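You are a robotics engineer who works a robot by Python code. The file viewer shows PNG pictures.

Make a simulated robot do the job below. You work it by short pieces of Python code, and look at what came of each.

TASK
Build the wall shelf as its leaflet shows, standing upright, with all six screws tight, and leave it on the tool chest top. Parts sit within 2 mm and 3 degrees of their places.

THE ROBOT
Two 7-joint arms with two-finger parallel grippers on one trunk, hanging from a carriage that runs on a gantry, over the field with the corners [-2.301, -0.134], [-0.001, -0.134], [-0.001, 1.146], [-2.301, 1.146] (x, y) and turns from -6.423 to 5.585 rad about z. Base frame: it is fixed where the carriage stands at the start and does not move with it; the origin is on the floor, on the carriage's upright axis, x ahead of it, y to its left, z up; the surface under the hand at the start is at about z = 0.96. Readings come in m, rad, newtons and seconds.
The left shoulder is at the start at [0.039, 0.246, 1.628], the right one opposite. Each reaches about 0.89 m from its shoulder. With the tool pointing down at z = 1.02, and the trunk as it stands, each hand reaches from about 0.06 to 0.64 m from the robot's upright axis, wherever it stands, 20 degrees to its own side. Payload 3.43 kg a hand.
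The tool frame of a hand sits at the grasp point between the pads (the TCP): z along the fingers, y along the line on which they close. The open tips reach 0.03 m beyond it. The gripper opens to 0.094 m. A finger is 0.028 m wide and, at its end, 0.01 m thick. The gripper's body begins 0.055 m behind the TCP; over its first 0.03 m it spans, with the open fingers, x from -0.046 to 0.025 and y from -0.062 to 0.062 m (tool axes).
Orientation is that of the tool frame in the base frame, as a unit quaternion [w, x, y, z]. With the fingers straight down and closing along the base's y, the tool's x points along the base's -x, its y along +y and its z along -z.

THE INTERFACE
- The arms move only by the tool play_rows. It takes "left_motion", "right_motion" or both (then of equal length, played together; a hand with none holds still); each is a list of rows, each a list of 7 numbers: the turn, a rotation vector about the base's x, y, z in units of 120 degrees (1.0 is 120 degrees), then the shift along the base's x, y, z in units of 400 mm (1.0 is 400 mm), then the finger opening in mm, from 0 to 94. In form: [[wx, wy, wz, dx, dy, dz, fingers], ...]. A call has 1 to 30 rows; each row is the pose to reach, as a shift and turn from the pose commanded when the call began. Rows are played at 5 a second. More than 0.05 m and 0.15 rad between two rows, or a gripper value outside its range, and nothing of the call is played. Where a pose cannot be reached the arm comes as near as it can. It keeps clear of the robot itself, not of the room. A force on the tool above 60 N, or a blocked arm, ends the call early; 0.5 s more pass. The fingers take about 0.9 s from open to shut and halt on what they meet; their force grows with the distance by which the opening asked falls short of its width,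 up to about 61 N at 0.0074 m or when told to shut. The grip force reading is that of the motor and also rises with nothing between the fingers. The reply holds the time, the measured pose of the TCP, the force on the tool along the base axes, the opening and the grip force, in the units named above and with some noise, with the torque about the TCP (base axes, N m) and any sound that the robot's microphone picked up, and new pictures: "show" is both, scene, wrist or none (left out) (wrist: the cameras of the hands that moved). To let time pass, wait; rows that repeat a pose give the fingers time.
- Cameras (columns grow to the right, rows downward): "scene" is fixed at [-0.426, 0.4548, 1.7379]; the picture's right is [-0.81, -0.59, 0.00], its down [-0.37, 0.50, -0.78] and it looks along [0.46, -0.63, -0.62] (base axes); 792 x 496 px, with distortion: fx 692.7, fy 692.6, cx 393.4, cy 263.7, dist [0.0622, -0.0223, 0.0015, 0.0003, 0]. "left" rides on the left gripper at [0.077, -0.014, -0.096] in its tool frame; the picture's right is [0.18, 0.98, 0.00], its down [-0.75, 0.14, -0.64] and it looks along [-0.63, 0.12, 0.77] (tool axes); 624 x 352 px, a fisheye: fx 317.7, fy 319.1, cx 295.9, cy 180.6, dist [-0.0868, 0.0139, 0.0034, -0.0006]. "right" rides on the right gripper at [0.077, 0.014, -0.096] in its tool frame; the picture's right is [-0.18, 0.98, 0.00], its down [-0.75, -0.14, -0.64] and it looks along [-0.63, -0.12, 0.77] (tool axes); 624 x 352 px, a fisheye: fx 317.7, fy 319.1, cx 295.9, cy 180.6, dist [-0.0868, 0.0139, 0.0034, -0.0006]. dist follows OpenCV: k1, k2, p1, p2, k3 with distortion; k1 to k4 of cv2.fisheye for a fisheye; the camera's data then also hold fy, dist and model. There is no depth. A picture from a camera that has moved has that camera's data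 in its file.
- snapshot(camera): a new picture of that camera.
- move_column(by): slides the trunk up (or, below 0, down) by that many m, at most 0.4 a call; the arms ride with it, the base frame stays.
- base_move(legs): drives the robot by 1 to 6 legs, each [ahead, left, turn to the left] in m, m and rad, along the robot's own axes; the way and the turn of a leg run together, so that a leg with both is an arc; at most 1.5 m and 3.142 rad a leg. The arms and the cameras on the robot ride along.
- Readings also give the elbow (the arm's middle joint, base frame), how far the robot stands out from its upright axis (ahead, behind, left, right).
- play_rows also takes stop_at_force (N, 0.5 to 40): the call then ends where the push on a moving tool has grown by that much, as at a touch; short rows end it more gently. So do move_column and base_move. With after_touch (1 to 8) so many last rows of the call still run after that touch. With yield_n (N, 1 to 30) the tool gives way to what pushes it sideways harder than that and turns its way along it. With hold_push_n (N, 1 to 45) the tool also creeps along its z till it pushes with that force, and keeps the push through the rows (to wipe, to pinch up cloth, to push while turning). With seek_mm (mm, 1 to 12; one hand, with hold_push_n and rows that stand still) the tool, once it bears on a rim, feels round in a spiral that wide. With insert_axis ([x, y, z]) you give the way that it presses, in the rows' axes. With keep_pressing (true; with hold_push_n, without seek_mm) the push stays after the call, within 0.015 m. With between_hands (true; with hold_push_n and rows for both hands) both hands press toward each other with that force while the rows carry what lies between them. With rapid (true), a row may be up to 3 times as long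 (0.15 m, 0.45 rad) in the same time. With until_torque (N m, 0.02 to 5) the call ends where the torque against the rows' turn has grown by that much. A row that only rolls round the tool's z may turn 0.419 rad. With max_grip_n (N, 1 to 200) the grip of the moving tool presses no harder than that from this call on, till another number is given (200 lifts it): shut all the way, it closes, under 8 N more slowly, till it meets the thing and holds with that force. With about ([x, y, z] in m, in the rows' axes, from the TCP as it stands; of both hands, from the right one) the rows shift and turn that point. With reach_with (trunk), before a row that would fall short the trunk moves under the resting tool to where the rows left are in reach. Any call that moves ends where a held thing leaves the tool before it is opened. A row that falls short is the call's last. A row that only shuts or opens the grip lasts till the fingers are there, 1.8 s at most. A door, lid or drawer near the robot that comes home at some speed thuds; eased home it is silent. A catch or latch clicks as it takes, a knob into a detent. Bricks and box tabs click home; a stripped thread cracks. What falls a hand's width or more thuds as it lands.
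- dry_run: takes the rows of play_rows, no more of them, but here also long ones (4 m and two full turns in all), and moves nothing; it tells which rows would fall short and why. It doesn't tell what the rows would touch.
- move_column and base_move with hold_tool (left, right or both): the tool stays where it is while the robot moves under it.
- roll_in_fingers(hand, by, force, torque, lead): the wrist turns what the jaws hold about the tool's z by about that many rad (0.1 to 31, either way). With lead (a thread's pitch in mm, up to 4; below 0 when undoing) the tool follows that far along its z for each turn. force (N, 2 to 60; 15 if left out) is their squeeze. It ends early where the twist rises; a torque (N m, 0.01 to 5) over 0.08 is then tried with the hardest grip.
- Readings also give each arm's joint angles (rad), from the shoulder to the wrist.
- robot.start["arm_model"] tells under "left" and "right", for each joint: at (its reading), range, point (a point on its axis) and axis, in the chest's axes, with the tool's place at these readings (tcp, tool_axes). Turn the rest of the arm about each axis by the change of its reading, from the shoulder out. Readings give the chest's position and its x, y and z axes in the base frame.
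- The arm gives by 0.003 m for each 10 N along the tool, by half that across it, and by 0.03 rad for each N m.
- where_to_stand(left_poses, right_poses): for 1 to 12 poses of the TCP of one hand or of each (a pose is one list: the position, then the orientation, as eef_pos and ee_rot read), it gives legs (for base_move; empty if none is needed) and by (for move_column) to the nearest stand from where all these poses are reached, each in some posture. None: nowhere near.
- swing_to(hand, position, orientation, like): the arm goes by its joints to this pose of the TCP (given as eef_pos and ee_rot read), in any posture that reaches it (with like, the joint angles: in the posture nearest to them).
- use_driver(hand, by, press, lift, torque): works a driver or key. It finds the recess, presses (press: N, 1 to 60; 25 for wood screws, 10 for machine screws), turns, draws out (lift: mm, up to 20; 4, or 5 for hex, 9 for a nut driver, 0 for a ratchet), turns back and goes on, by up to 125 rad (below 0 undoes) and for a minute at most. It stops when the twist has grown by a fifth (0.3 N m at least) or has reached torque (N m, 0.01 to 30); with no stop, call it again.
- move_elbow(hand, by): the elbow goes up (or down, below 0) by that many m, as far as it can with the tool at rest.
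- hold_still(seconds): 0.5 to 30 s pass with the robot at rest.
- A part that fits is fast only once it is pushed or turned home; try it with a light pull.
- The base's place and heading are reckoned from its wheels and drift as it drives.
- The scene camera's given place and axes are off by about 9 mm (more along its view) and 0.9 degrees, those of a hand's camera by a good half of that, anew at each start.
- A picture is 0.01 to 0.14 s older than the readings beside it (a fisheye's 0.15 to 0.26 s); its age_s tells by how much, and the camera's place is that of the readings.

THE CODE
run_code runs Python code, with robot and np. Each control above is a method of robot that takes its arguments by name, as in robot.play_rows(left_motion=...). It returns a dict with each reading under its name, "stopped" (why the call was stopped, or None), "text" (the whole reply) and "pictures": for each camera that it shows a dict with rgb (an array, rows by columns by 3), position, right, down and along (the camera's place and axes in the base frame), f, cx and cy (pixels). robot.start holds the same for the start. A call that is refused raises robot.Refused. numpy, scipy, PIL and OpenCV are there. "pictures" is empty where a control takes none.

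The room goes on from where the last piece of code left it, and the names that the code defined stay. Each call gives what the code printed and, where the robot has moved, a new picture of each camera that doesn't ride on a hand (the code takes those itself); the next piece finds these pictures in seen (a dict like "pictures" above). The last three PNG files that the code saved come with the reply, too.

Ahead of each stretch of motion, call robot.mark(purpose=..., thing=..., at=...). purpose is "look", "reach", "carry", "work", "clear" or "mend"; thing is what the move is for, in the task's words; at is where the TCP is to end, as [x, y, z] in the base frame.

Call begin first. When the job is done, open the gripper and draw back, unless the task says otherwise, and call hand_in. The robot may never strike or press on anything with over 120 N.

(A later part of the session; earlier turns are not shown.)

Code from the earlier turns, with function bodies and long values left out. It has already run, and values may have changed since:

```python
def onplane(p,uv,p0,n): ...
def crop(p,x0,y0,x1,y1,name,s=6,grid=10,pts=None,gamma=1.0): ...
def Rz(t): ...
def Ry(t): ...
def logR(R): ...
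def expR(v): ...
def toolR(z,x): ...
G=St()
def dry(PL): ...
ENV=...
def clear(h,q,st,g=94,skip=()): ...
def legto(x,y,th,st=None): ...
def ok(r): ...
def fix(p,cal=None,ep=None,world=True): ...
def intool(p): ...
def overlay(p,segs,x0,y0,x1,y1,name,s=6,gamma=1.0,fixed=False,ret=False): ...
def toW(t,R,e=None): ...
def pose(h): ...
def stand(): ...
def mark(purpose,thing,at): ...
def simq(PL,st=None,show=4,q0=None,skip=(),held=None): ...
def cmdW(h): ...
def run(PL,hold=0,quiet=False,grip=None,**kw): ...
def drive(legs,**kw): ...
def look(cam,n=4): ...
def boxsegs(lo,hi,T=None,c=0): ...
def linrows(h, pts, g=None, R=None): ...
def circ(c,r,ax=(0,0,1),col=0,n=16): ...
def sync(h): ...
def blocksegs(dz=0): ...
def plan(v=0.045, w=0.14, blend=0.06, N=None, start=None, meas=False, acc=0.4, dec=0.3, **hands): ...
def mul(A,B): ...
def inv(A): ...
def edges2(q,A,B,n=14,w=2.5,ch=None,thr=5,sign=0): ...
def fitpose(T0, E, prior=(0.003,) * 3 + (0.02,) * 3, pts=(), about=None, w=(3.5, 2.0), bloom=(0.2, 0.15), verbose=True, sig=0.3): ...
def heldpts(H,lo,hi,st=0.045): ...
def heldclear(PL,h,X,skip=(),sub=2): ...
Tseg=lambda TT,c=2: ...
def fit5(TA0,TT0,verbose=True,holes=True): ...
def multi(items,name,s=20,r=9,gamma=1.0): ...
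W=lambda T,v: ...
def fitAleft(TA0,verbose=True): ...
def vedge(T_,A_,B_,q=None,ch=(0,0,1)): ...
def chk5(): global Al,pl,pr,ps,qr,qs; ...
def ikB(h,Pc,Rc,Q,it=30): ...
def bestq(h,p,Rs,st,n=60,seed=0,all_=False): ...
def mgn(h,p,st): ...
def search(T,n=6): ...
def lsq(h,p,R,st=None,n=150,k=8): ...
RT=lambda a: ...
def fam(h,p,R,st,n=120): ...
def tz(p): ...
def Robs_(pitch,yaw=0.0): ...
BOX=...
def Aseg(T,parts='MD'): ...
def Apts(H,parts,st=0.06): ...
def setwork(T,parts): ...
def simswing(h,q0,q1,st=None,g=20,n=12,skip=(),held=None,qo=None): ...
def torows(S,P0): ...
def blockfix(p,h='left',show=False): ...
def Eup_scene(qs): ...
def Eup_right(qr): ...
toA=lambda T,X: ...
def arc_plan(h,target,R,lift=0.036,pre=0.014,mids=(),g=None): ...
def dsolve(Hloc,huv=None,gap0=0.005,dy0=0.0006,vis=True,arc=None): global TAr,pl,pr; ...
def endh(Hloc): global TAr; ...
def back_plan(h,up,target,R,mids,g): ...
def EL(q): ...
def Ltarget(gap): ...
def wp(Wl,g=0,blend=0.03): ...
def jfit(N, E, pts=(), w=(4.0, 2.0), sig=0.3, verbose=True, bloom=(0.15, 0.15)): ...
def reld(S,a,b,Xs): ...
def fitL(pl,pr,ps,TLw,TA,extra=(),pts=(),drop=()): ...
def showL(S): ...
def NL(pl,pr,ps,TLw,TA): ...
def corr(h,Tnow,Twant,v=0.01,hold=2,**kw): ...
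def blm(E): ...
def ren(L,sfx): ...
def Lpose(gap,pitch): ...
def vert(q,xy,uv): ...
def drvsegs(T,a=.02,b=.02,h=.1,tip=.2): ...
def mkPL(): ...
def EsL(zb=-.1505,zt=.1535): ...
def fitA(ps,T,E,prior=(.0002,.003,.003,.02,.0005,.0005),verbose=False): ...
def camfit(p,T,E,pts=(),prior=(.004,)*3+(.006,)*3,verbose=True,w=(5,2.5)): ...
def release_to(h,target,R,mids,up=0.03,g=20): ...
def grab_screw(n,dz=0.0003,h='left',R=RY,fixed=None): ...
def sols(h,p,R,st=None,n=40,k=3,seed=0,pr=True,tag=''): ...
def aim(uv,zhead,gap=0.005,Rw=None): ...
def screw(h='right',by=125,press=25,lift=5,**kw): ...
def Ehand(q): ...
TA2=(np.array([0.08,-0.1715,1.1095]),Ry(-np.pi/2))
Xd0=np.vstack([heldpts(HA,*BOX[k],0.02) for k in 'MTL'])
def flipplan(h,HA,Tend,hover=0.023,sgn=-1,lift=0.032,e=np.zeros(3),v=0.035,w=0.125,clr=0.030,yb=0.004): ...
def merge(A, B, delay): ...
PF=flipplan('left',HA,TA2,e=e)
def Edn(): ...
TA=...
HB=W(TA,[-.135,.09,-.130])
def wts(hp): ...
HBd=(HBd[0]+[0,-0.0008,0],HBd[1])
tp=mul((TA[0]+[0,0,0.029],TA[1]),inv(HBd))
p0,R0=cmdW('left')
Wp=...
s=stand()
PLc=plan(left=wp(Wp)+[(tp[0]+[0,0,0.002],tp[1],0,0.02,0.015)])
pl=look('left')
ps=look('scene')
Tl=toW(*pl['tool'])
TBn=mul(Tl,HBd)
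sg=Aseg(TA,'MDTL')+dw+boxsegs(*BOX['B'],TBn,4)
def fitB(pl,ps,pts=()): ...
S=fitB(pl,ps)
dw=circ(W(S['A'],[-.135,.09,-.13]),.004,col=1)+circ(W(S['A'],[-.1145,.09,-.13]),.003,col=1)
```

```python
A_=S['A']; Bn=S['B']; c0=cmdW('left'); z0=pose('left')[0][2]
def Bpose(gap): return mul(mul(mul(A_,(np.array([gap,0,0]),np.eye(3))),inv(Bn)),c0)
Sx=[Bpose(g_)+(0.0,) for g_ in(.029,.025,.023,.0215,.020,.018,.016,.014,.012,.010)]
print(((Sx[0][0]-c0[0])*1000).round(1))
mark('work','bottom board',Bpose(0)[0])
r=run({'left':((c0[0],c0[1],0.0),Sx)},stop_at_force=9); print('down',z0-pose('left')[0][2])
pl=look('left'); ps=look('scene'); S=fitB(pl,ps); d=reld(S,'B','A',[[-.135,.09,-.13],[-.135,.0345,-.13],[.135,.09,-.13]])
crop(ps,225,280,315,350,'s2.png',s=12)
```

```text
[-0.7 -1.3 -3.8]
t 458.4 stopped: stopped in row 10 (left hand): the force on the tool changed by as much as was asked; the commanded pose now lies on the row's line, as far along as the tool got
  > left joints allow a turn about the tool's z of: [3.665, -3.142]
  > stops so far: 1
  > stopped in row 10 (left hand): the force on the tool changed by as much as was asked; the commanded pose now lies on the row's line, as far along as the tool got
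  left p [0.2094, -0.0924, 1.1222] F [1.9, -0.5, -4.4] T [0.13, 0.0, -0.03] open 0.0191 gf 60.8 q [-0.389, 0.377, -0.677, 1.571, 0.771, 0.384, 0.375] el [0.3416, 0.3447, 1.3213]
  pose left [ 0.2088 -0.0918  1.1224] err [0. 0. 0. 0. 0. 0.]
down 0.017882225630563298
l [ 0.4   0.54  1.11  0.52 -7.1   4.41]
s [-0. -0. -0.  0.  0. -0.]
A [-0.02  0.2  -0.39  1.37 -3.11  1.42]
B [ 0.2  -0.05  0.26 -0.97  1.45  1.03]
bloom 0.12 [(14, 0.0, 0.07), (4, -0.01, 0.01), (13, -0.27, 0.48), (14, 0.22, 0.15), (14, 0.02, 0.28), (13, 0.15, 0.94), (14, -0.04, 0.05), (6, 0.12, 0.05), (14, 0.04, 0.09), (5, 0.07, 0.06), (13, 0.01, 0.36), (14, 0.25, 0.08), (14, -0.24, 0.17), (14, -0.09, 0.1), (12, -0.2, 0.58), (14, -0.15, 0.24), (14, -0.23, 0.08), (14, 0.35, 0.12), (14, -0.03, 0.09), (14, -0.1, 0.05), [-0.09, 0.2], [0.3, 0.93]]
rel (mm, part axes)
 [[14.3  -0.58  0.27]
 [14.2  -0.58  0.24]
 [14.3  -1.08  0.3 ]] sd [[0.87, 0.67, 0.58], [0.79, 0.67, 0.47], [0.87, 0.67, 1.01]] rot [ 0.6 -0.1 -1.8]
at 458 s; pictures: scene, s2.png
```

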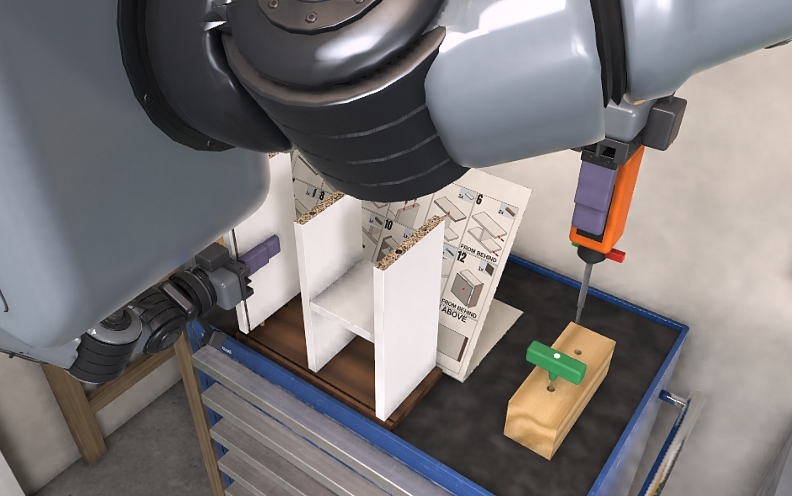

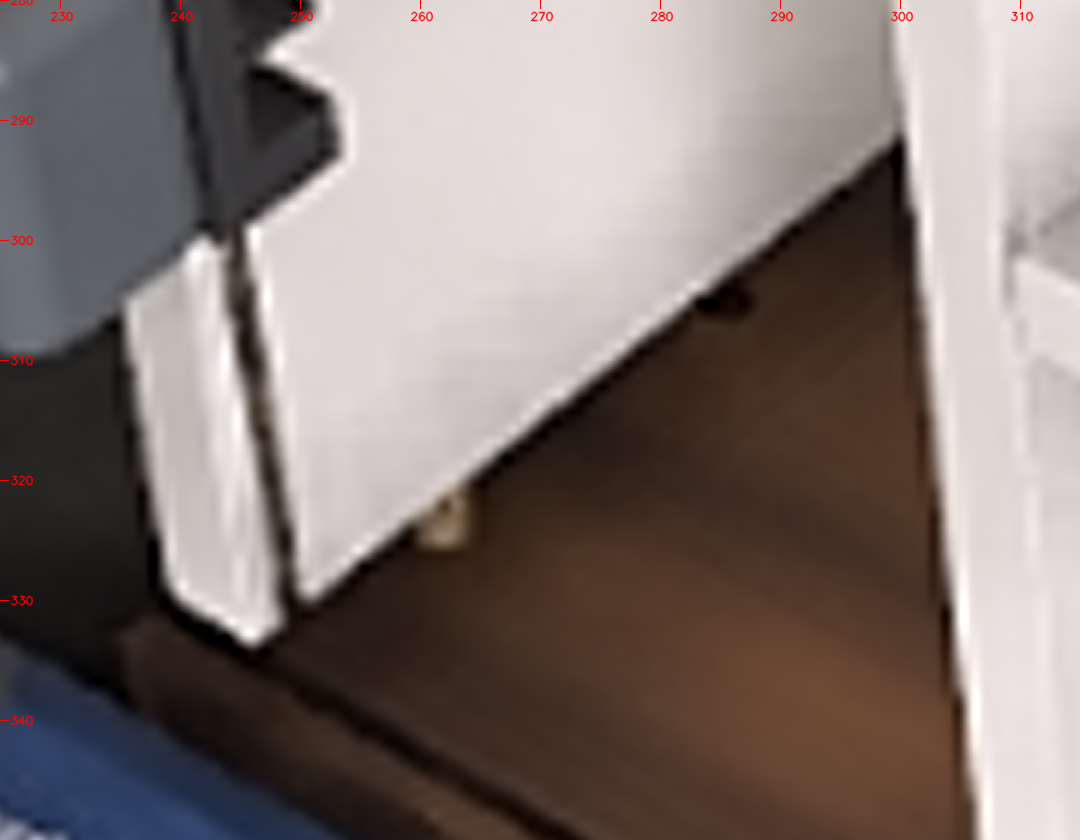

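```python
p0,R0=cmdW('left'); z1=pose('left')[0][2]
r=run(linrows('left',[(p0+[0.0005,0,-0.025],0.004)]),hold=2); print('down',z1-pose('left')[0][2])
pl=look('left'); ps=look('scene')
crop(ps,225,280,315,350,'s2.png',s=12)
try:
    S=fitB(pl,ps); d=reld(S,'B','A',[[-.135,.09,-.13],[-.135,.0345,-.13],[.135,.09,-.13]])
except Exception as e: print(e)
```

```text
t 460.3 stopped: None
  > left_mean force: [0.42, 10.26, 35.86]
  > right_mean force: [0.22, 0.0, -3.04]
  > left joints allow a turn about the tool's z of: [3.665, -3.142]
  > stops so far: 1
  left p [0.2098, -0.0929, 1.1093] F [0.1, 9.9, 35.5] T [1.15, 0.02, 0.0] open 0.0191 gf 60.4 q [-0.377, 0.354, -0.668, 1.517, 0.761, 0.405, 0.396] el [0.3336, 0.3415, 1.3143]
  pose left [ 0.2096 -0.0925  1.109 ] err [ 0.4 -0.7 11.6  8.   6.9  0.1]
down 0.013412961833013659
l [ 0.36  0.31  1.65 -1.41 -6.98  3.81]
s [-0. -0. -0.  0.  0. -0.]
A [-0.02  0.18 -0.37  1.14 -2.94  1.41]
B [ 0.11 -0.18  0.24 -1.11  0.45  0.53]
bloom 0.11 [(14, 0.03, 0.1), None, (11, -0.17, 0.06), (14, 0.1, 0.34), (14, 0.06, 0.25), (13, 0.19, 0.88), (14, -0.02, 0.02), (6, 0.03, 0.04), (14, 0.01, 0.05), (5, 0.01, 0.09), (14, -0.04, 0.12), (14, 0.23, 0.07), (14, -0.23, 0.17), (14, -0.09, 0.1), (12, -0.22, 0.5), (14, -0.12, 0.23), (14, -0.24, 0.07), (14, 0.36, 0.11), (14, -0.05, 0.08), (14, -0.1, 0.04), [-0.13, 0.2], [0.26, 0.93]]
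rel (mm, part axes)
 [[ 1.4  -0.66  0.23]
 [ 0.94 -0.66  0.22]
 [ 1.39 -2.92 -1.33]] sd [[1.01, 0.77, 0.77], [0.9, 0.77, 0.57], [1.0, 0.7, 1.13]] rot [ 0.3  5.8 -8.4]
at 460 s; pictures: scene, s2.png
```

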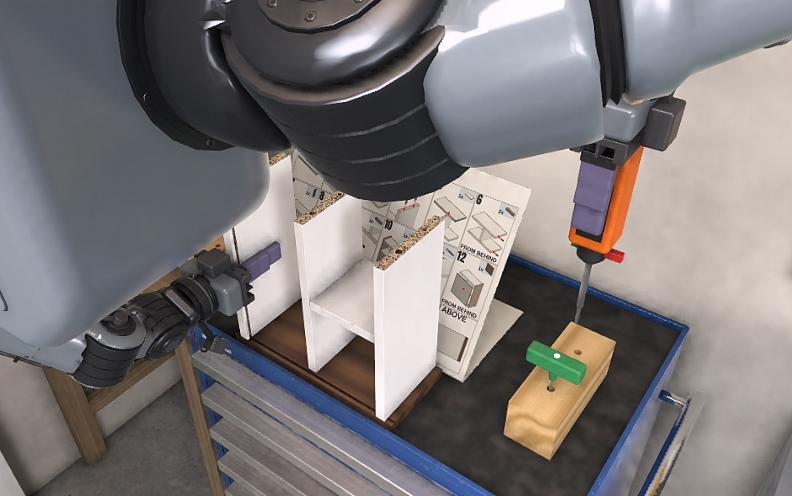

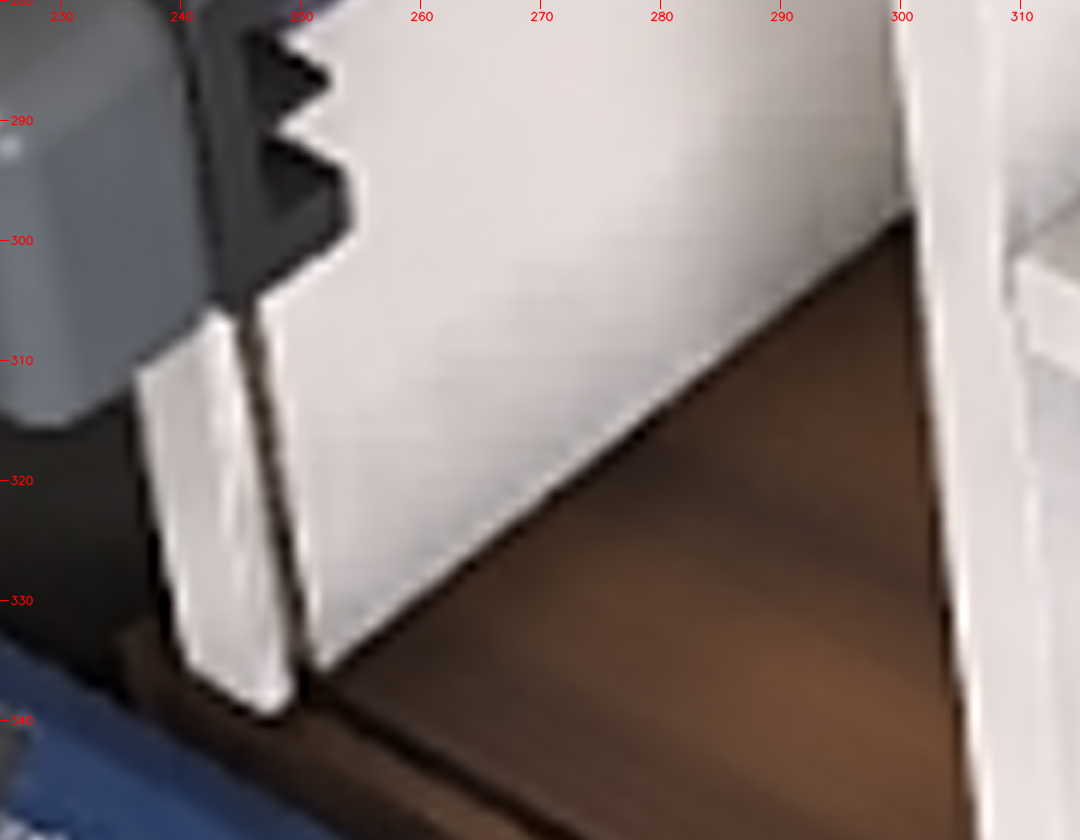

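```python
p0,R0=cmdW('left'); z1=pose('left')[0][2]
r=run(linrows('left',[(p0+[-0.0003,0.0045,-0.004],0.003)],R=Ry(-0.004)@R0),hold=2); print('down',z1-pose('left')[0][2])
pl=look('left'); ps=look('scene')
crop(ps,225,280,315,350,'s2.png',s=12)
S=fitB(pl,ps); d=reld(S,'B','A',[[-.135,.09,-.13],[-.135,.0345,-.13],[.135,.09,-.13]])
```

```text
t 461.4 stopped: None
  > left_mean force: [-0.01, 6.78, 40.54]
  > right_mean force: [-0.23, -0.09, -3.11]
  > left joints allow a turn about the tool's z of: [3.84, -3.142]
  > stops so far: 1
  left p [0.21, -0.0928, 1.108] F [0.5, 7.6, 36.6] T [-0.19, 0.06, -0.06] open 0.0191 gf 60.9 q [-0.377, 0.349, -0.667, 1.506, 0.764, 0.422, 0.401] el [0.3326, 0.3425, 1.3166]
  pose left [ 0.2098 -0.0923  1.1079] err [ 0.8 -5.  14.5 -0.8 12.4 -1. ]
down 0.0010882935525375892
l [ 0.38  1.06  1.76  0.88 -7.48  4.41]
s [-0. -0. -0.  0.  0. -0.]
A [-0.03  0.18 -0.37  1.07 -2.97  1.55]
B [ 0.11 -0.25  0.28 -0.71  0.16  0.37]
bloom 0.10 [(14, 0.02, 0.12), None, (11, -0.29, 0.54), (13, 0.1, 0.22), (14, 0.04, 0.21), (14, 0.05, 0.92), (14, 0.0, 0.05), (6, 0.04, 0.03), (14, 0.02, 0.06), (5, 0.08, 0.09), (14, -0.01, 0.11), (14, 0.22, 0.07), (14, -0.23, 0.18), (14, -0.09, 0.1), (12, -0.22, 0.49), (14, -0.13, 0.23), (14, -0.24, 0.07), (14, 0.36, 0.12), (14, -0.05, 0.09), (14, -0.08, 0.03), [-0.14, 0.21], [0.25, 0.94]]
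rel (mm, part axes)
 [[ 0.38 -0.61  0.24]
 [ 0.26 -0.61  0.23]
 [ 0.37 -1.18 -1.52]] sd [[0.99, 0.77, 0.72], [0.89, 0.77, 0.55], [0.99, 0.67, 0.98]] rot [ 0.1  6.5 -2.1]
at 461 s; pictures: scene, s2.png
```

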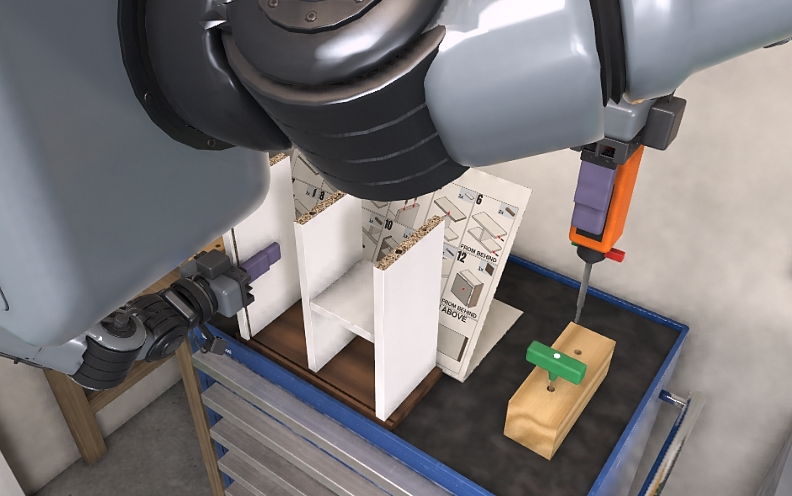

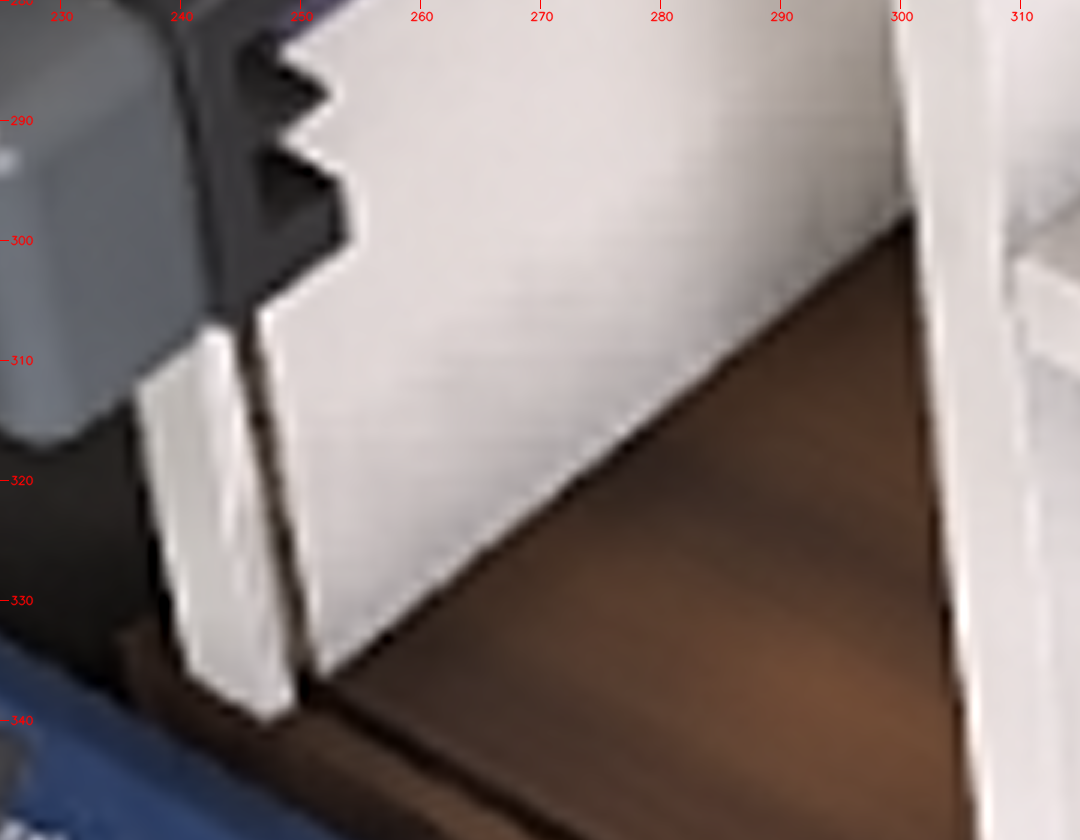

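```python
p0,R0=cmdW('left'); z1=pose('left')[0][2]; psa,pla=ps,pl
r=run(linrows('left',[(p0+[-0.0003,0.002,-0.003],0.004)],R=Ry(-0.005)@R0),hold=2); print('down',z1-pose('left')[0][2])
pl=look('left'); ps=look('scene')
S=fitB(pl,ps); d=reld(S,'B','A',[[-.135,.09,-.13],[-.135,.0345,-.13],[.135,.09,-.13]])
for p_ in(psa,ps):
    q=fix(p_); m=edges2(q,W(TA,[-.135,.015,-.1225]),W(TA,[-.135,.115,-.1225]),w=3); X=onplane(q,[k[1] for k in m],W(TA,[0,0,-.1225]),TA[1][:,2]); print(((X-TA[0])@TA[1][:,0]+.135).round(5)*1000)
crop(ps,225,280,315,350,'s2.png',s=12)
```

```text
t 462.1 stopped: None
  > left_mean force: [1.33, 5.02, 47.83]
  > right_mean force: [-0.1, -0.17, -3.32]
  > left joints allow a turn about the tool's z of: [3.84, -3.142]
  > stops so far: 1
  left p [0.2097, -0.0929, 1.108] F [1.9, 5.7, 44.9] T [0.18, 0.27, 0.08] open 0.0191 gf 61.5 q [-0.377, 0.346, -0.668, 1.503, 0.766, 0.426, 0.398] el [0.3301, 0.3418, 1.3178]
  pose left [ 0.2094 -0.0919  1.108 ] err [ 0.7 -6.6 17.5 -3.1 12.7 -0.3]
down -2.138596793788139e-05
l [ 0.57  0.71  1.48 -0.55 -5.62  5.49]
s [-0. -0.  0.  0.  0. -0.]
A [-0.05  0.15 -0.39  0.98 -3.2   1.12]
B [ 0.1  -0.37  0.21 -2.06 -0.69 -1.  ]
bloom 0.13 [(14, 0.05, 0.08), None, (10, -0.23, 0.19), (14, 0.21, 0.26), (14, -0.03, 0.17), (14, 0.27, 0.88), (14, -0.06, 0.04), (6, 0.08, 0.03), (14, 0.02, 0.06), (5, 0.06, 0.09), (14, 0.02, 0.11), (14, 0.25, 0.08), (14, -0.25, 0.18), (14, -0.07, 0.1), (12, -0.2, 0.49), (14, -0.13, 0.21), (14, -0.25, 0.07), (14, 0.37, 0.1), (14, -0.05, 0.09), (14, -0.06, 0.03), [-0.11, 0.21], [0.28, 0.96]]
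rel (mm, part axes)
 [[ 0.03 -0.93 -0.05]
 [ 0.06 -0.93 -0.09]
 [ 0.03 -0.76 -0.87]] sd [[1.0, 0.78, 0.76], [0.89, 0.78, 0.58], [1.0, 0.69, 1.01]] rot [0.7 3.  0.6]
[1.21 1.39 1.19 1.15 1.13 1.06 0.97 0.9  1.05 1.15 1.25 1.18 1.15 1.2 ]
[1.14 1.2  1.03 1.1  1.14 1.04 0.96 0.88 1.1  1.15 1.24 1.24 1.19 1.25]
at 462 s; pictures: scene, s2.png
```

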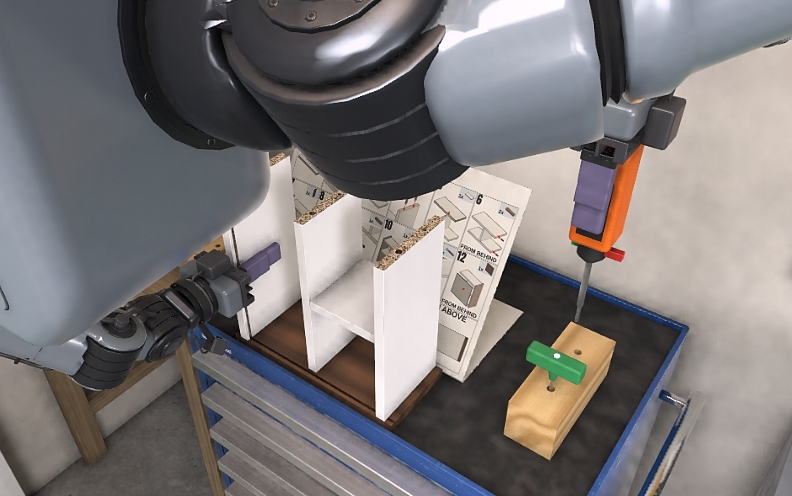

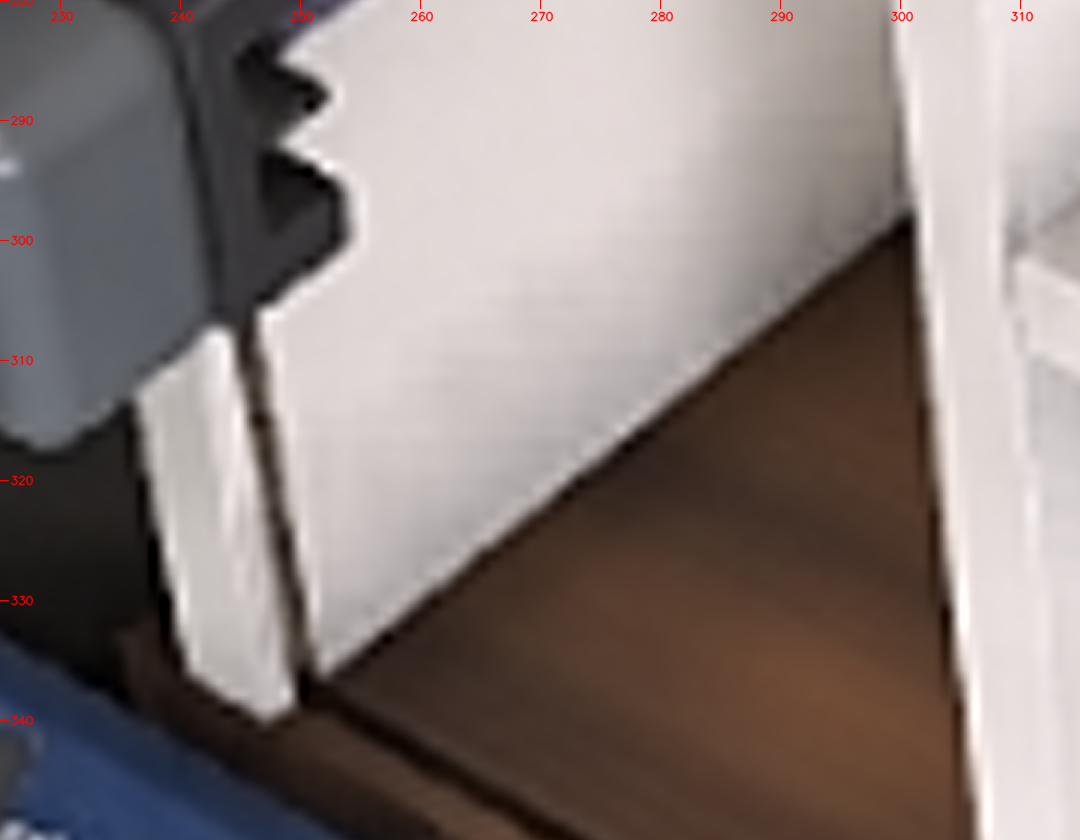

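```python
TA=S['A']; pm,Rm=pose('left'); c=cmdW('left')
R1=expR(np.array([0,0.008,0]))@c[1]; p1=pm+[0,0.0005,0.0018]
r=run(linrows('left',[(p1,0.006)],R=R1),hold=2)
pl=look('left'); ps=look('scene')
S=fitB(pl,ps); d=reld(S,'B','A',[[-.135,.09,-.13],[-.135,.0345,-.13],[.135,.09,-.13]])
TA=(np.r_[TA[0][:2],1.1095],Rz(logR(TA[1]@TA2[1].T)[2])@TA2[1]); print(TA[0],logR(TA[1]@TA2[1].T))
ENV.pop('w_d3',None); setwork(TA,'MDTLB'); G.held['left']=None
HG2=(np.array([-0.031,0.117-0.051,0.0]),toolR([0,-1,0],[-1,0,0])); Gh=mul(TA,HG2); print(Gh[0],Gh[1].round(3))
o=sols('left',Gh[0],Gh[1],k=2); print(clear('left',o[0][1],stand(),34,('w_M',))[:2],clear('left',o[0][1],stand(),34,('w_M','w_D','w_T','w_L','w_B'))[:2])
```

```text
t 463.4 stopped: None
  > left_mean force: [1.71, 0.45, -6.28]
  > right_mean force: [-0.26, 0.28, -2.94]
  > left joints allow a turn about the tool's z of: [3.665, -3.142]
  > stops so far: 1
  left p [0.2097, -0.0933, 1.108] F [1.0, 0.9, -7.3] T [-0.07, 0.04, 0.05] open 0.0191 gf 60.6 q [-0.375, 0.349, -0.665, 1.504, 0.763, 0.426, 0.396] el [0.3347, 0.3413, 1.3167]
  pose left [ 0.2094 -0.0925  1.1077] err [ 0.1 -1.1 -2.1 -4.5  3.2 -1.5]
l [ 0.74  0.87  1.44 -1.23 -5.13  2.5 ]
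s [-0. -0. -0.  0.  0. -0.]
A [-0.03 -0.07 -0.05 -0.17 -0.39  0.11]
B [ 0.02 -0.51  0.17 -2.32 -0.95 -1.41]
bloom 0.13 [(14, 0.04, 0.13), (3, 0.12, 0.57), (12, -0.32, 0.56), (13, 0.04, 0.25), (14, 0.03, 0.14), (14, -0.01, 0.95), (14, -0.03, 0.04), (6, 0.06, 0.02), (14, 0.03, 0.06), (5, 0.04, 0.03), (14, 0.06, 0.15), (14, 0.21, 0.08), (14, -0.16, 0.17), (14, -0.07, 0.11), (12, -0.16, 0.57), (14, -0.06, 0.25), (14, -0.19, 0.07), (14, 0.34, 0.12), (14, -0.02, 0.09), (14, -0.02, 0.04), [-0.11, 0.28], [0.28, 1.03]]
rel (mm, part axes)
 [[-0.43 -1.62 -0.42]
 [-0.31 -1.62 -0.22]
 [-0.43 -1.04 -1.  ]] sd [[0.8, 0.6, 0.62], [0.71, 0.6, 0.58], [0.8, 0.52, 0.85]] rot [-3.6  2.1  2.1]
[ 0.0796 -0.172   1.1095] [0.     0.     0.0001]
[ 0.0796 -0.106   1.0785] [[-0.  1.  0.]
 [-0.  0. -1.]
 [-1. -0.  0.]]
  mg0.47 [-0.21  0.07 -0.85  1.19  0.92  0.46  0.37] el[0.24 0.29 1.29] | mg0.29 [-0.39 -0.12 -0.4   1.29  0.35  0.65 -0.05] el[0.19 0.34 1.31] 
('w_D', np.float64(0.0011677737196739146)) ('rimF', np.float64(0.010974730908971529))
at 463 s; pictures: scene
```

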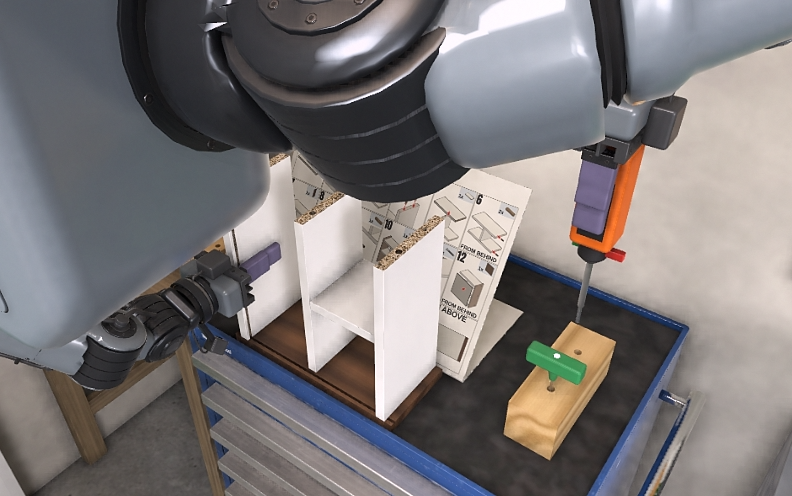

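```python
c=cmdW('left'); pm,Rm=pose('left'); off=np.array([0.0006,0.0008,0.0014])
pa=c[0]+[0,-0.001,-0.0015]; ce=pa-(pm+off)   # command minus true, unloaded
g_=Gh[0]+ce; print(ce)
Rg_=Gh[1]
PL=plan(start={'left':(pa,c[1],36.0)},v=0.04,left=[(pa+[0,0.088,0],c[1],36,0.012),(g_+[0,0.098,0],Rg_,36,0.016),(g_,Rg_,34,0,0.03)])
PL={'left':((c[0],c[1],0.0),[(pa,c[1],0.0),(pa,c[1],36.0)]+PL['left'][1])}
qs=simq(PL,show=1); r=dry(PL)
```

```text
[-0.0007 -0.0007 -0.0008]
left
  0 [ 0.209 -0.092  1.108] e0.000 mg0.70 [-0.38  0.35 -0.67  1.51  0.76  0.41  0.39] el[0.34 0.34 1.32] w_B -0.005 oth0.38 cg0.193 
  1 [ 0.209 -0.092  1.108] e0.000 mg0.70 [-0.38  0.35 -0.67  1.51  0.76  0.41  0.39] el[0.34 0.34 1.32] w_B -0.002 oth0.38 cg0.193 
  2 [ 0.209 -0.08   1.108] e0.000 mg0.69 [-0.4   0.36 -0.67  1.53  0.78  0.43  0.39] el[0.34 0.35 1.32] w_B 0.008 oth0.38 cg0.193 
  3 [ 0.209 -0.05   1.108] e0.000 mg0.66 [-0.47  0.37 -0.68  1.55  0.81  0.47  0.39] el[0.34 0.37 1.33] w_B 0.008 oth0.38 cg0.193 
  4 [ 0.209 -0.012  1.108] e0.000 mg0.61 [-0.54  0.38 -0.69  1.57  0.85  0.52  0.4 ] el[0.34 0.39 1.34] w_B 0.007 oth0.38 cg0.194 
  5 [ 0.174 -0.006  1.1  ] e0.000 mg0.60 [-0.53  0.31 -0.72  1.52  0.86  0.55  0.36] el[0.32 0.39 1.33] w_B 0.004 oth0.38 cg0.195 
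  6 [ 0.137 -0.007  1.091] e0.000 mg0.60 [-0.5   0.22 -0.76  1.45  0.87  0.58  0.32] el[0.29 0.38 1.32] w_M 0.025 oth0.38 cg0.195 
  7 [ 0.101 -0.008  1.083] e0.000 mg0.53 [-0.47  0.13 -0.78  1.36  0.88  0.61  0.3 ] el[0.26 0.38 1.31] w_M 0.015 oth0.38 cg0.195 
  8 [ 0.079 -0.021  1.078] e0.000 mg0.47 [-0.43  0.07 -0.78  1.29  0.87  0.62  0.29] el[0.24 0.36 1.31] w_M 0.008 oth0.38 cg0.196 
  9 [ 0.079 -0.05   1.078] e0.000 mg0.46 [-0.37  0.06 -0.77  1.27  0.85  0.58  0.28] el[0.24 0.34 1.3 ] w_M 0.007 oth0.38 cg0.195 
  10 [ 0.079 -0.079  1.078] e0.000 mg0.45 [-0.32  0.04 -0.76  1.25  0.82  0.55  0.28] el[0.23 0.33 1.3 ] w_M 0.007 oth0.38 cg0.195 
  11 [ 0.079 -0.099  1.078] e0.000 mg0.44 [-0.28  0.03 -0.75  1.22  0.81  0.53  0.28] el[0.23 0.31 1.29] w_M 0.004 oth0.37 cg0.195 
  12 [ 0.079 -0.107  1.078] e0.000 mg0.43 [-0.26  0.03 -0.74  1.21  0.8   0.53  0.28] el[0.23 0.31 1.29] w_M -0.004 oth0.37 cg0.195 
13 rows; dry: every row is in reach
at 463 s; pictures: scene
```

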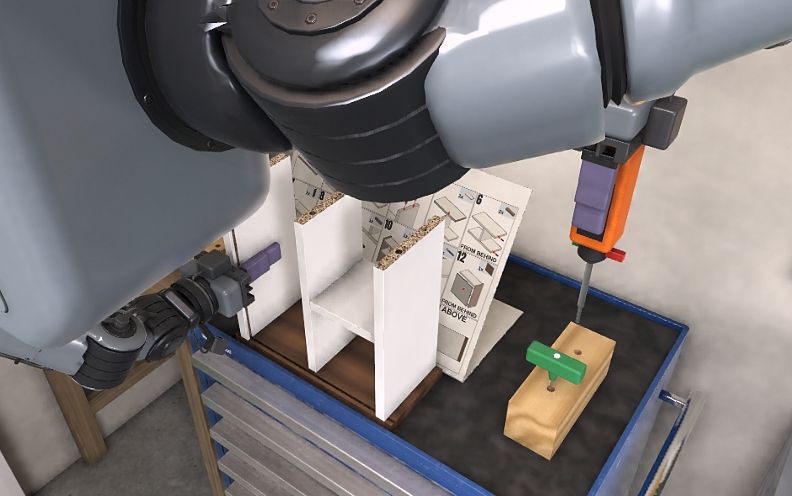

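```python
PL=plan(start={'left':(pa,c[1],36.0)},v=0.04,left=[(pa+[0,0.104,0],c[1],36,0.014),(g_+[0,0.112,0],Rg_,36,0.018),(g_+[0,0.001,0],Rg_,34,0,0.03)])
PL={'left':((c[0],c[1],0.0),[(pa,c[1],0.0),(pa,c[1],36.0)]+PL['left'][1])}
mark('reach','middle shelf',Gh[0]); ok(run(PL,hold=1))
pl=look('left'); ps=look('scene'); Tl=toW(*pl['tool'])
overlay(pl,Aseg(TA,'MDTLB'),0,0,624,352,'l.png',s=2)
```

```text
t 467.4 stopped: None
  > left joints allow a turn about the tool's z of: [3.665, -1.92]
  > stops so far: 1
  left p [0.079, -0.1056, 1.0792] F [-0.7, -0.5, 0.3] T [-0.02, 0.0, 0.04] open 0.0341 gf 0.1 q [-0.271, 0.021, -0.723, 1.21, 0.78, 0.546, 0.271] el [0.2239, 0.3077, 1.2949]
  pose left [ 0.0782 -0.1046  1.0782] err [-0.6  1.1  0.5 -2.6  2.2 -2.5]
at 467 s; pictures: scene, l.png
```

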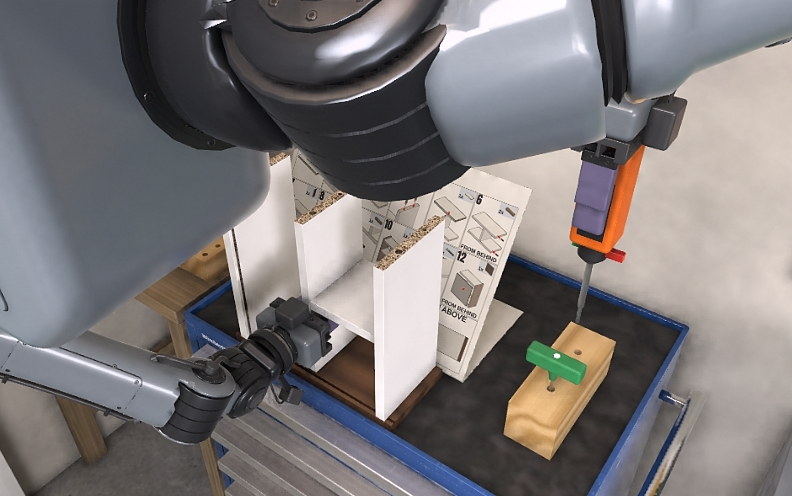

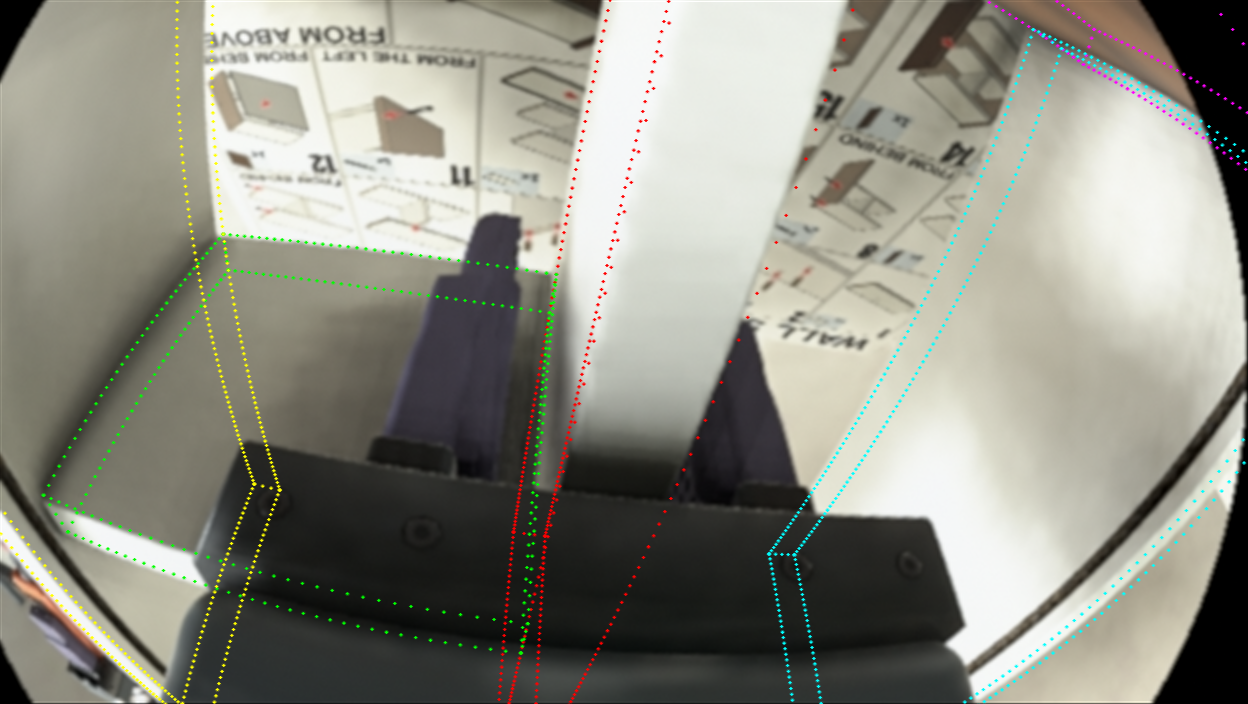

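```python
qt=intool(pl); HA=mul(inv(Tl),TA)
def Ehand2(q): return [(q,[-.0075,0,.06],[-.0075,0,.12]),(q,[-.11,0,.1265],[-.02,0,.1265]),(q,[-.1,0,-.1225],[.02,0,-.1225]),(q,[-.135,.01,-.1225],[-.135,.055,-.1225]),(q,[-.0075,.117,.085],[-.0075,.117,.12],{'n':8}),(q,[-.1,0,.0075],[-.03,0,.0075],{'sig':.6})]
HA=fitpose(HA,Ehand2(qt),prior=(.002,.002,.002,.006,.006,.006),about=(-.04,.08,0),w=(4,2)); print(inv(HA)[0],logR(inv(HA)[1]@HG2[1].T))
Xd0=np.vstack([heldpts(HA,*BOX[k],0.02) for k in 'MTLB']); G.held['left']=Apts(HA,'MTLB')
for k in list(ENV):
    if k.startswith('w_'): ENV.pop(k)
TA3=(np.array([0.095,-0.1715,1.0940]),Ry(np.pi/2))
e=cmdW('left')[0]*0+(mul(TA,inv(HA))[0]-cmdW('left')[0]); print(e)
G.grip['left']=0.0
PF=flipplan('left',HA,TA3,e=e,lift=0.04,hover=0.024,clr=0.032)
qs2=simq(PF,show=3); heldclear(PF,'left',Xd0); r=dry(PF); G.grip['left']=34.0
```

```text
Traceback (most recent call last):
  File "code291", line 3, in <module>
    HA=fitpose(HA,Ehand2(qt),prior=(.002,.002,.002,.006,.006,.006),about=(-.04,.08,0),w=(4,2)); print(inv(HA)[0],logR(inv(HA)[1]@HG2[1].T))
  File "code71", line 23, in fitpose
    m=edges2(q,T[0]+T[1]@A,T[0]+T[1]@B,**o)
TypeError: edges2() got an unexpected keyword argument 'sig'. Did you mean 'sign'?
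at 467 s; pictures: none, as the robot has not moved
```

```python
def Ehand2(q): return [(q,[-.0075,0,.06],[-.0075,0,.12]),(q,[-.11,0,.1265],[-.02,0,.1265]),(q,[-.1,0,-.1225],[.02,0,-.1225]),(q,[-.135,.01,-.1225],[-.135,.055,-.1225]),(q,[-.0075,.117,.085],[-.0075,.117,.12],{'n':8}),(q,[-.1,0,.0075],[-.03,0,.0075])]
HA=fitpose(HA,Ehand2(qt),prior=(.002,.002,.002,.006,.006,.006),about=(-.04,.08,0),w=(4,2)); print(inv(HA)[0],logR(inv(HA)[1]@HG2[1].T))
Xd0=np.vstack([heldpts(HA,*BOX[k],0.02) for k in 'MTLB']); G.held['left']=Apts(HA,'MTLB')
for k in list(ENV):
    if k.startswith('w_'): ENV.pop(k)
TA3=(np.array([0.095,-0.1715,1.0940]),Ry(np.pi/2))
e=mul(TA,inv(HA))[0]-cmdW('left')[0]; print(e)
G.grip['left']=0.0
PF=flipplan('left',HA,TA3,e=e,lift=0.04,hover=0.024,clr=0.032)
qs2=simq(PF,show=3); heldclear(PF,'left',Xd0); r=dry(PF); G.grip['left']=34.0
```

```text
fit d(mm,mrad) [ 0.59 -0.68 -0.23 12.29 -4.93  4.03] sd [0.42 0.22 0.19 1.64 4.82 1.84] bloom 0.22 [(14, -0.12, 0.24), (11, 0.35, 0.28), (10, -0.06, 0.25), (13, -0.08, 0.88), (8, 0.25, 0.3), (12, -0.12, 0.25)]
[-0.0308  0.0671  0.0004] [ 0.0098  0.0063 -0.0023]
[0.0002 0.0008 0.001 ]
left
  2 [ 0.079 -0.104  1.127] e0.000 mg0.52 [-0.31  0.12 -0.81  1.45  0.82  0.39  0.06] el[0.26 0.32 1.3 ] rimF 0.051 oth0.34 cg0.194 | held rimF 0.016
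  5 [ 0.08  -0.103  1.17 ] e0.000 mg0.56 [-0.3   0.21 -0.91  1.63  0.9   0.27 -0.35] el[0.29 0.32 1.3 ] rimF 0.097 oth0.33 cg0.192 | held leaf 0.020
  8 [ 0.082 -0.102  1.186] e0.000 mg0.50 [-0.26  0.26 -0.98  1.69  0.97  0.21 -0.71] el[0.3  0.31 1.3 ] rimF 0.128 oth0.33 cg0.189 | held leaf 0.021
  11 [ 0.085 -0.102  1.192] e0.000 mg0.44 [-0.23  0.3  -1.03  1.71  1.02  0.17 -1.06] el[0.31 0.3  1.3 ] leaf 0.143 oth0.33 cg0.187 | held leaf 0.029
  14 [ 0.087 -0.101  1.198] e0.000 mg0.39 [-0.19  0.33 -1.09  1.72  1.07  0.13 -1.41] el[0.32 0.29 1.3 ] leaf 0.148 oth0.32 cg0.185 | held leaf 0.049
  17 [ 0.09  -0.102  1.203] e0.000 mg0.35 [-0.16  0.36 -1.14  1.74  1.12  0.1  -1.77] el[0.33 0.28 1.3 ] leaf 0.149 oth0.32 cg0.183 | held leaf 0.031
  20 [ 0.093 -0.102  1.209] e0.000 mg0.30 [-0.12  0.39 -1.19  1.76  1.16  0.06 -2.13] el[0.34 0.27 1.3 ] leaf 0.151 oth0.32 cg0.182 | held leaf 0.021
  23 [ 0.094 -0.103  1.2  ] e0.000 mg0.27 [-0.09  0.39 -1.23  1.72  1.2   0.05 -2.45] el[0.34 0.26 1.3 ] leaf 0.146 oth0.33 cg0.182 | held leaf 0.020
  26 [ 0.095 -0.105  1.162] e0.000 mg0.24 [-0.06  0.35 -1.26  1.55  1.22  0.08 -2.68] el[0.33 0.25 1.3 ] leaf 0.127 oth0.35 cg0.181 | held leaf 0.014
  28 [ 0.095 -0.105  1.148] e0.000 mg0.24 [-0.05  0.33 -1.27  1.48  1.23  0.1  -2.72] el[0.32 0.25 1.3 ] leaf 0.120 oth0.36 cg0.180 | held leaf 0.013
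0:leaf 3 1:rimF 8 2:rimF 14 3:leaf 18 4:leaf 19 5:leaf 20 6:leaf 20 7:leaf 20 8:leaf 21 9:leaf 22 10:leaf 24 11:leaf 27 12:leaf 32 13:leaf 38 14:leaf 45 15:leaf 44 16:leaf 37 17:leaf 31 18:leaf 26 19:leaf 23 20:leaf 21 21:leaf 20 22:leaf 20 23:leaf 20 24:leaf 19 25:leaf 17 26:leaf 14 27:leaf 13 28:leaf 13
29 rows; dry: every row is in reach
at 467 s; pictures: scene
```

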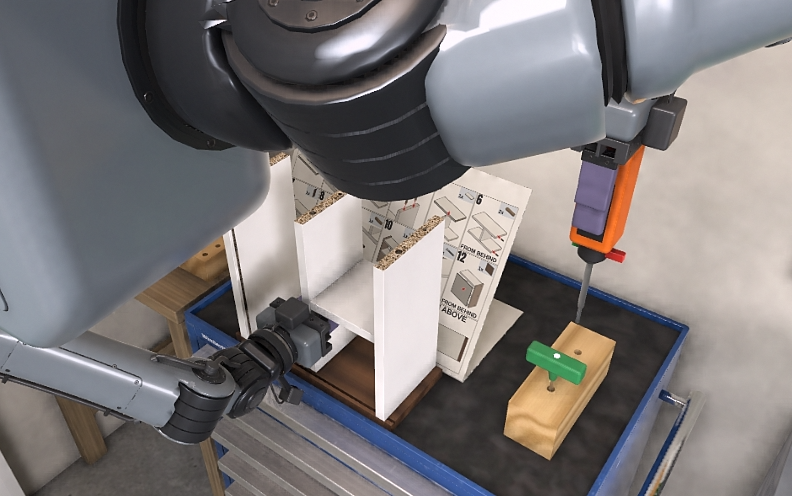

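```python
HA=inv((np.array([-0.0308,0.0671,0.0]),HG2[1])); Xd0=np.vstack([heldpts(HA,*BOX[k],0.02) for k in 'MTLB'])
c=cmdW('left'); G.grip['left']=0.0
PF=flipplan('left',HA,TA3,e=np.array([0,0.001,0.001]),lift=0.04,hover=0.025,clr=0.032)
PL={'left':((c[0],c[1],34.0),[(c[0],c[1],0.0)]+PF['left'][1])}; G.grip['left']=34.0
mark('carry','wall shelf',mul(TA3,inv(HA))[0]); ok(run(PL,hold=2))
pl=look('left'); ps=look('scene'); Tl=toW(*pl['tool']); Tn=mul(Tl,HA); print(Tn[0],logR(Tn[1]@TA3[1].T))
sg=Aseg(Tn,'MDTLB')+[([-0.12,-0.177,.96],[.32,-0.177,.96],4),([-.33,-0.036,.97],[.33,-0.036,.97],4)]
overlay(ps,sg,190,140,470,420,'s.png',s=4); overlay(pl,sg,0,0,624,352,'l.png',s=2)
```

```text
t 471.7 stopped: None
  > left joints allow a turn about the tool's z of: [1.745, -4.712]
  > stops so far: 1
  left p [0.086, -0.1032, 1.1955] F [-0.6, -1.1, -15.4] T [0.1, 0.09, 0.03] open 0.0195 gf 61.2 q [-0.187, 0.33, -1.094, 1.723, 1.075, 0.122, -1.417] el [0.3212, 0.2935, 1.2992]
t 474.9 stopped: None
  > left_mean force: [-0.17, -0.18, -15.56]
  > right_mean force: [-0.36, -0.24, -3.36]
  > left joints allow a turn about the tool's z of: [0.349, -5.411]
  > stops so far: 1
  left p [0.0929, -0.1049, 1.1474] F [-0.9, 0.6, -14.5] T [0.12, 0.11, 0.0] open 0.0195 gf 60.7 q [-0.051, 0.321, -1.26, 1.484, 1.232, 0.089, -2.735] el [0.3196, 0.253, 1.2948]
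  pose left [ 0.0935 -0.1048  1.147 ] err [-1.5  0.6 -1.8  5.8  5.9  0. ]
[ 0.0933 -0.1718  1.1158] [0.0058 0.0059 0.    ]
at 475 s; pictures: scene, s.png, l.png
```

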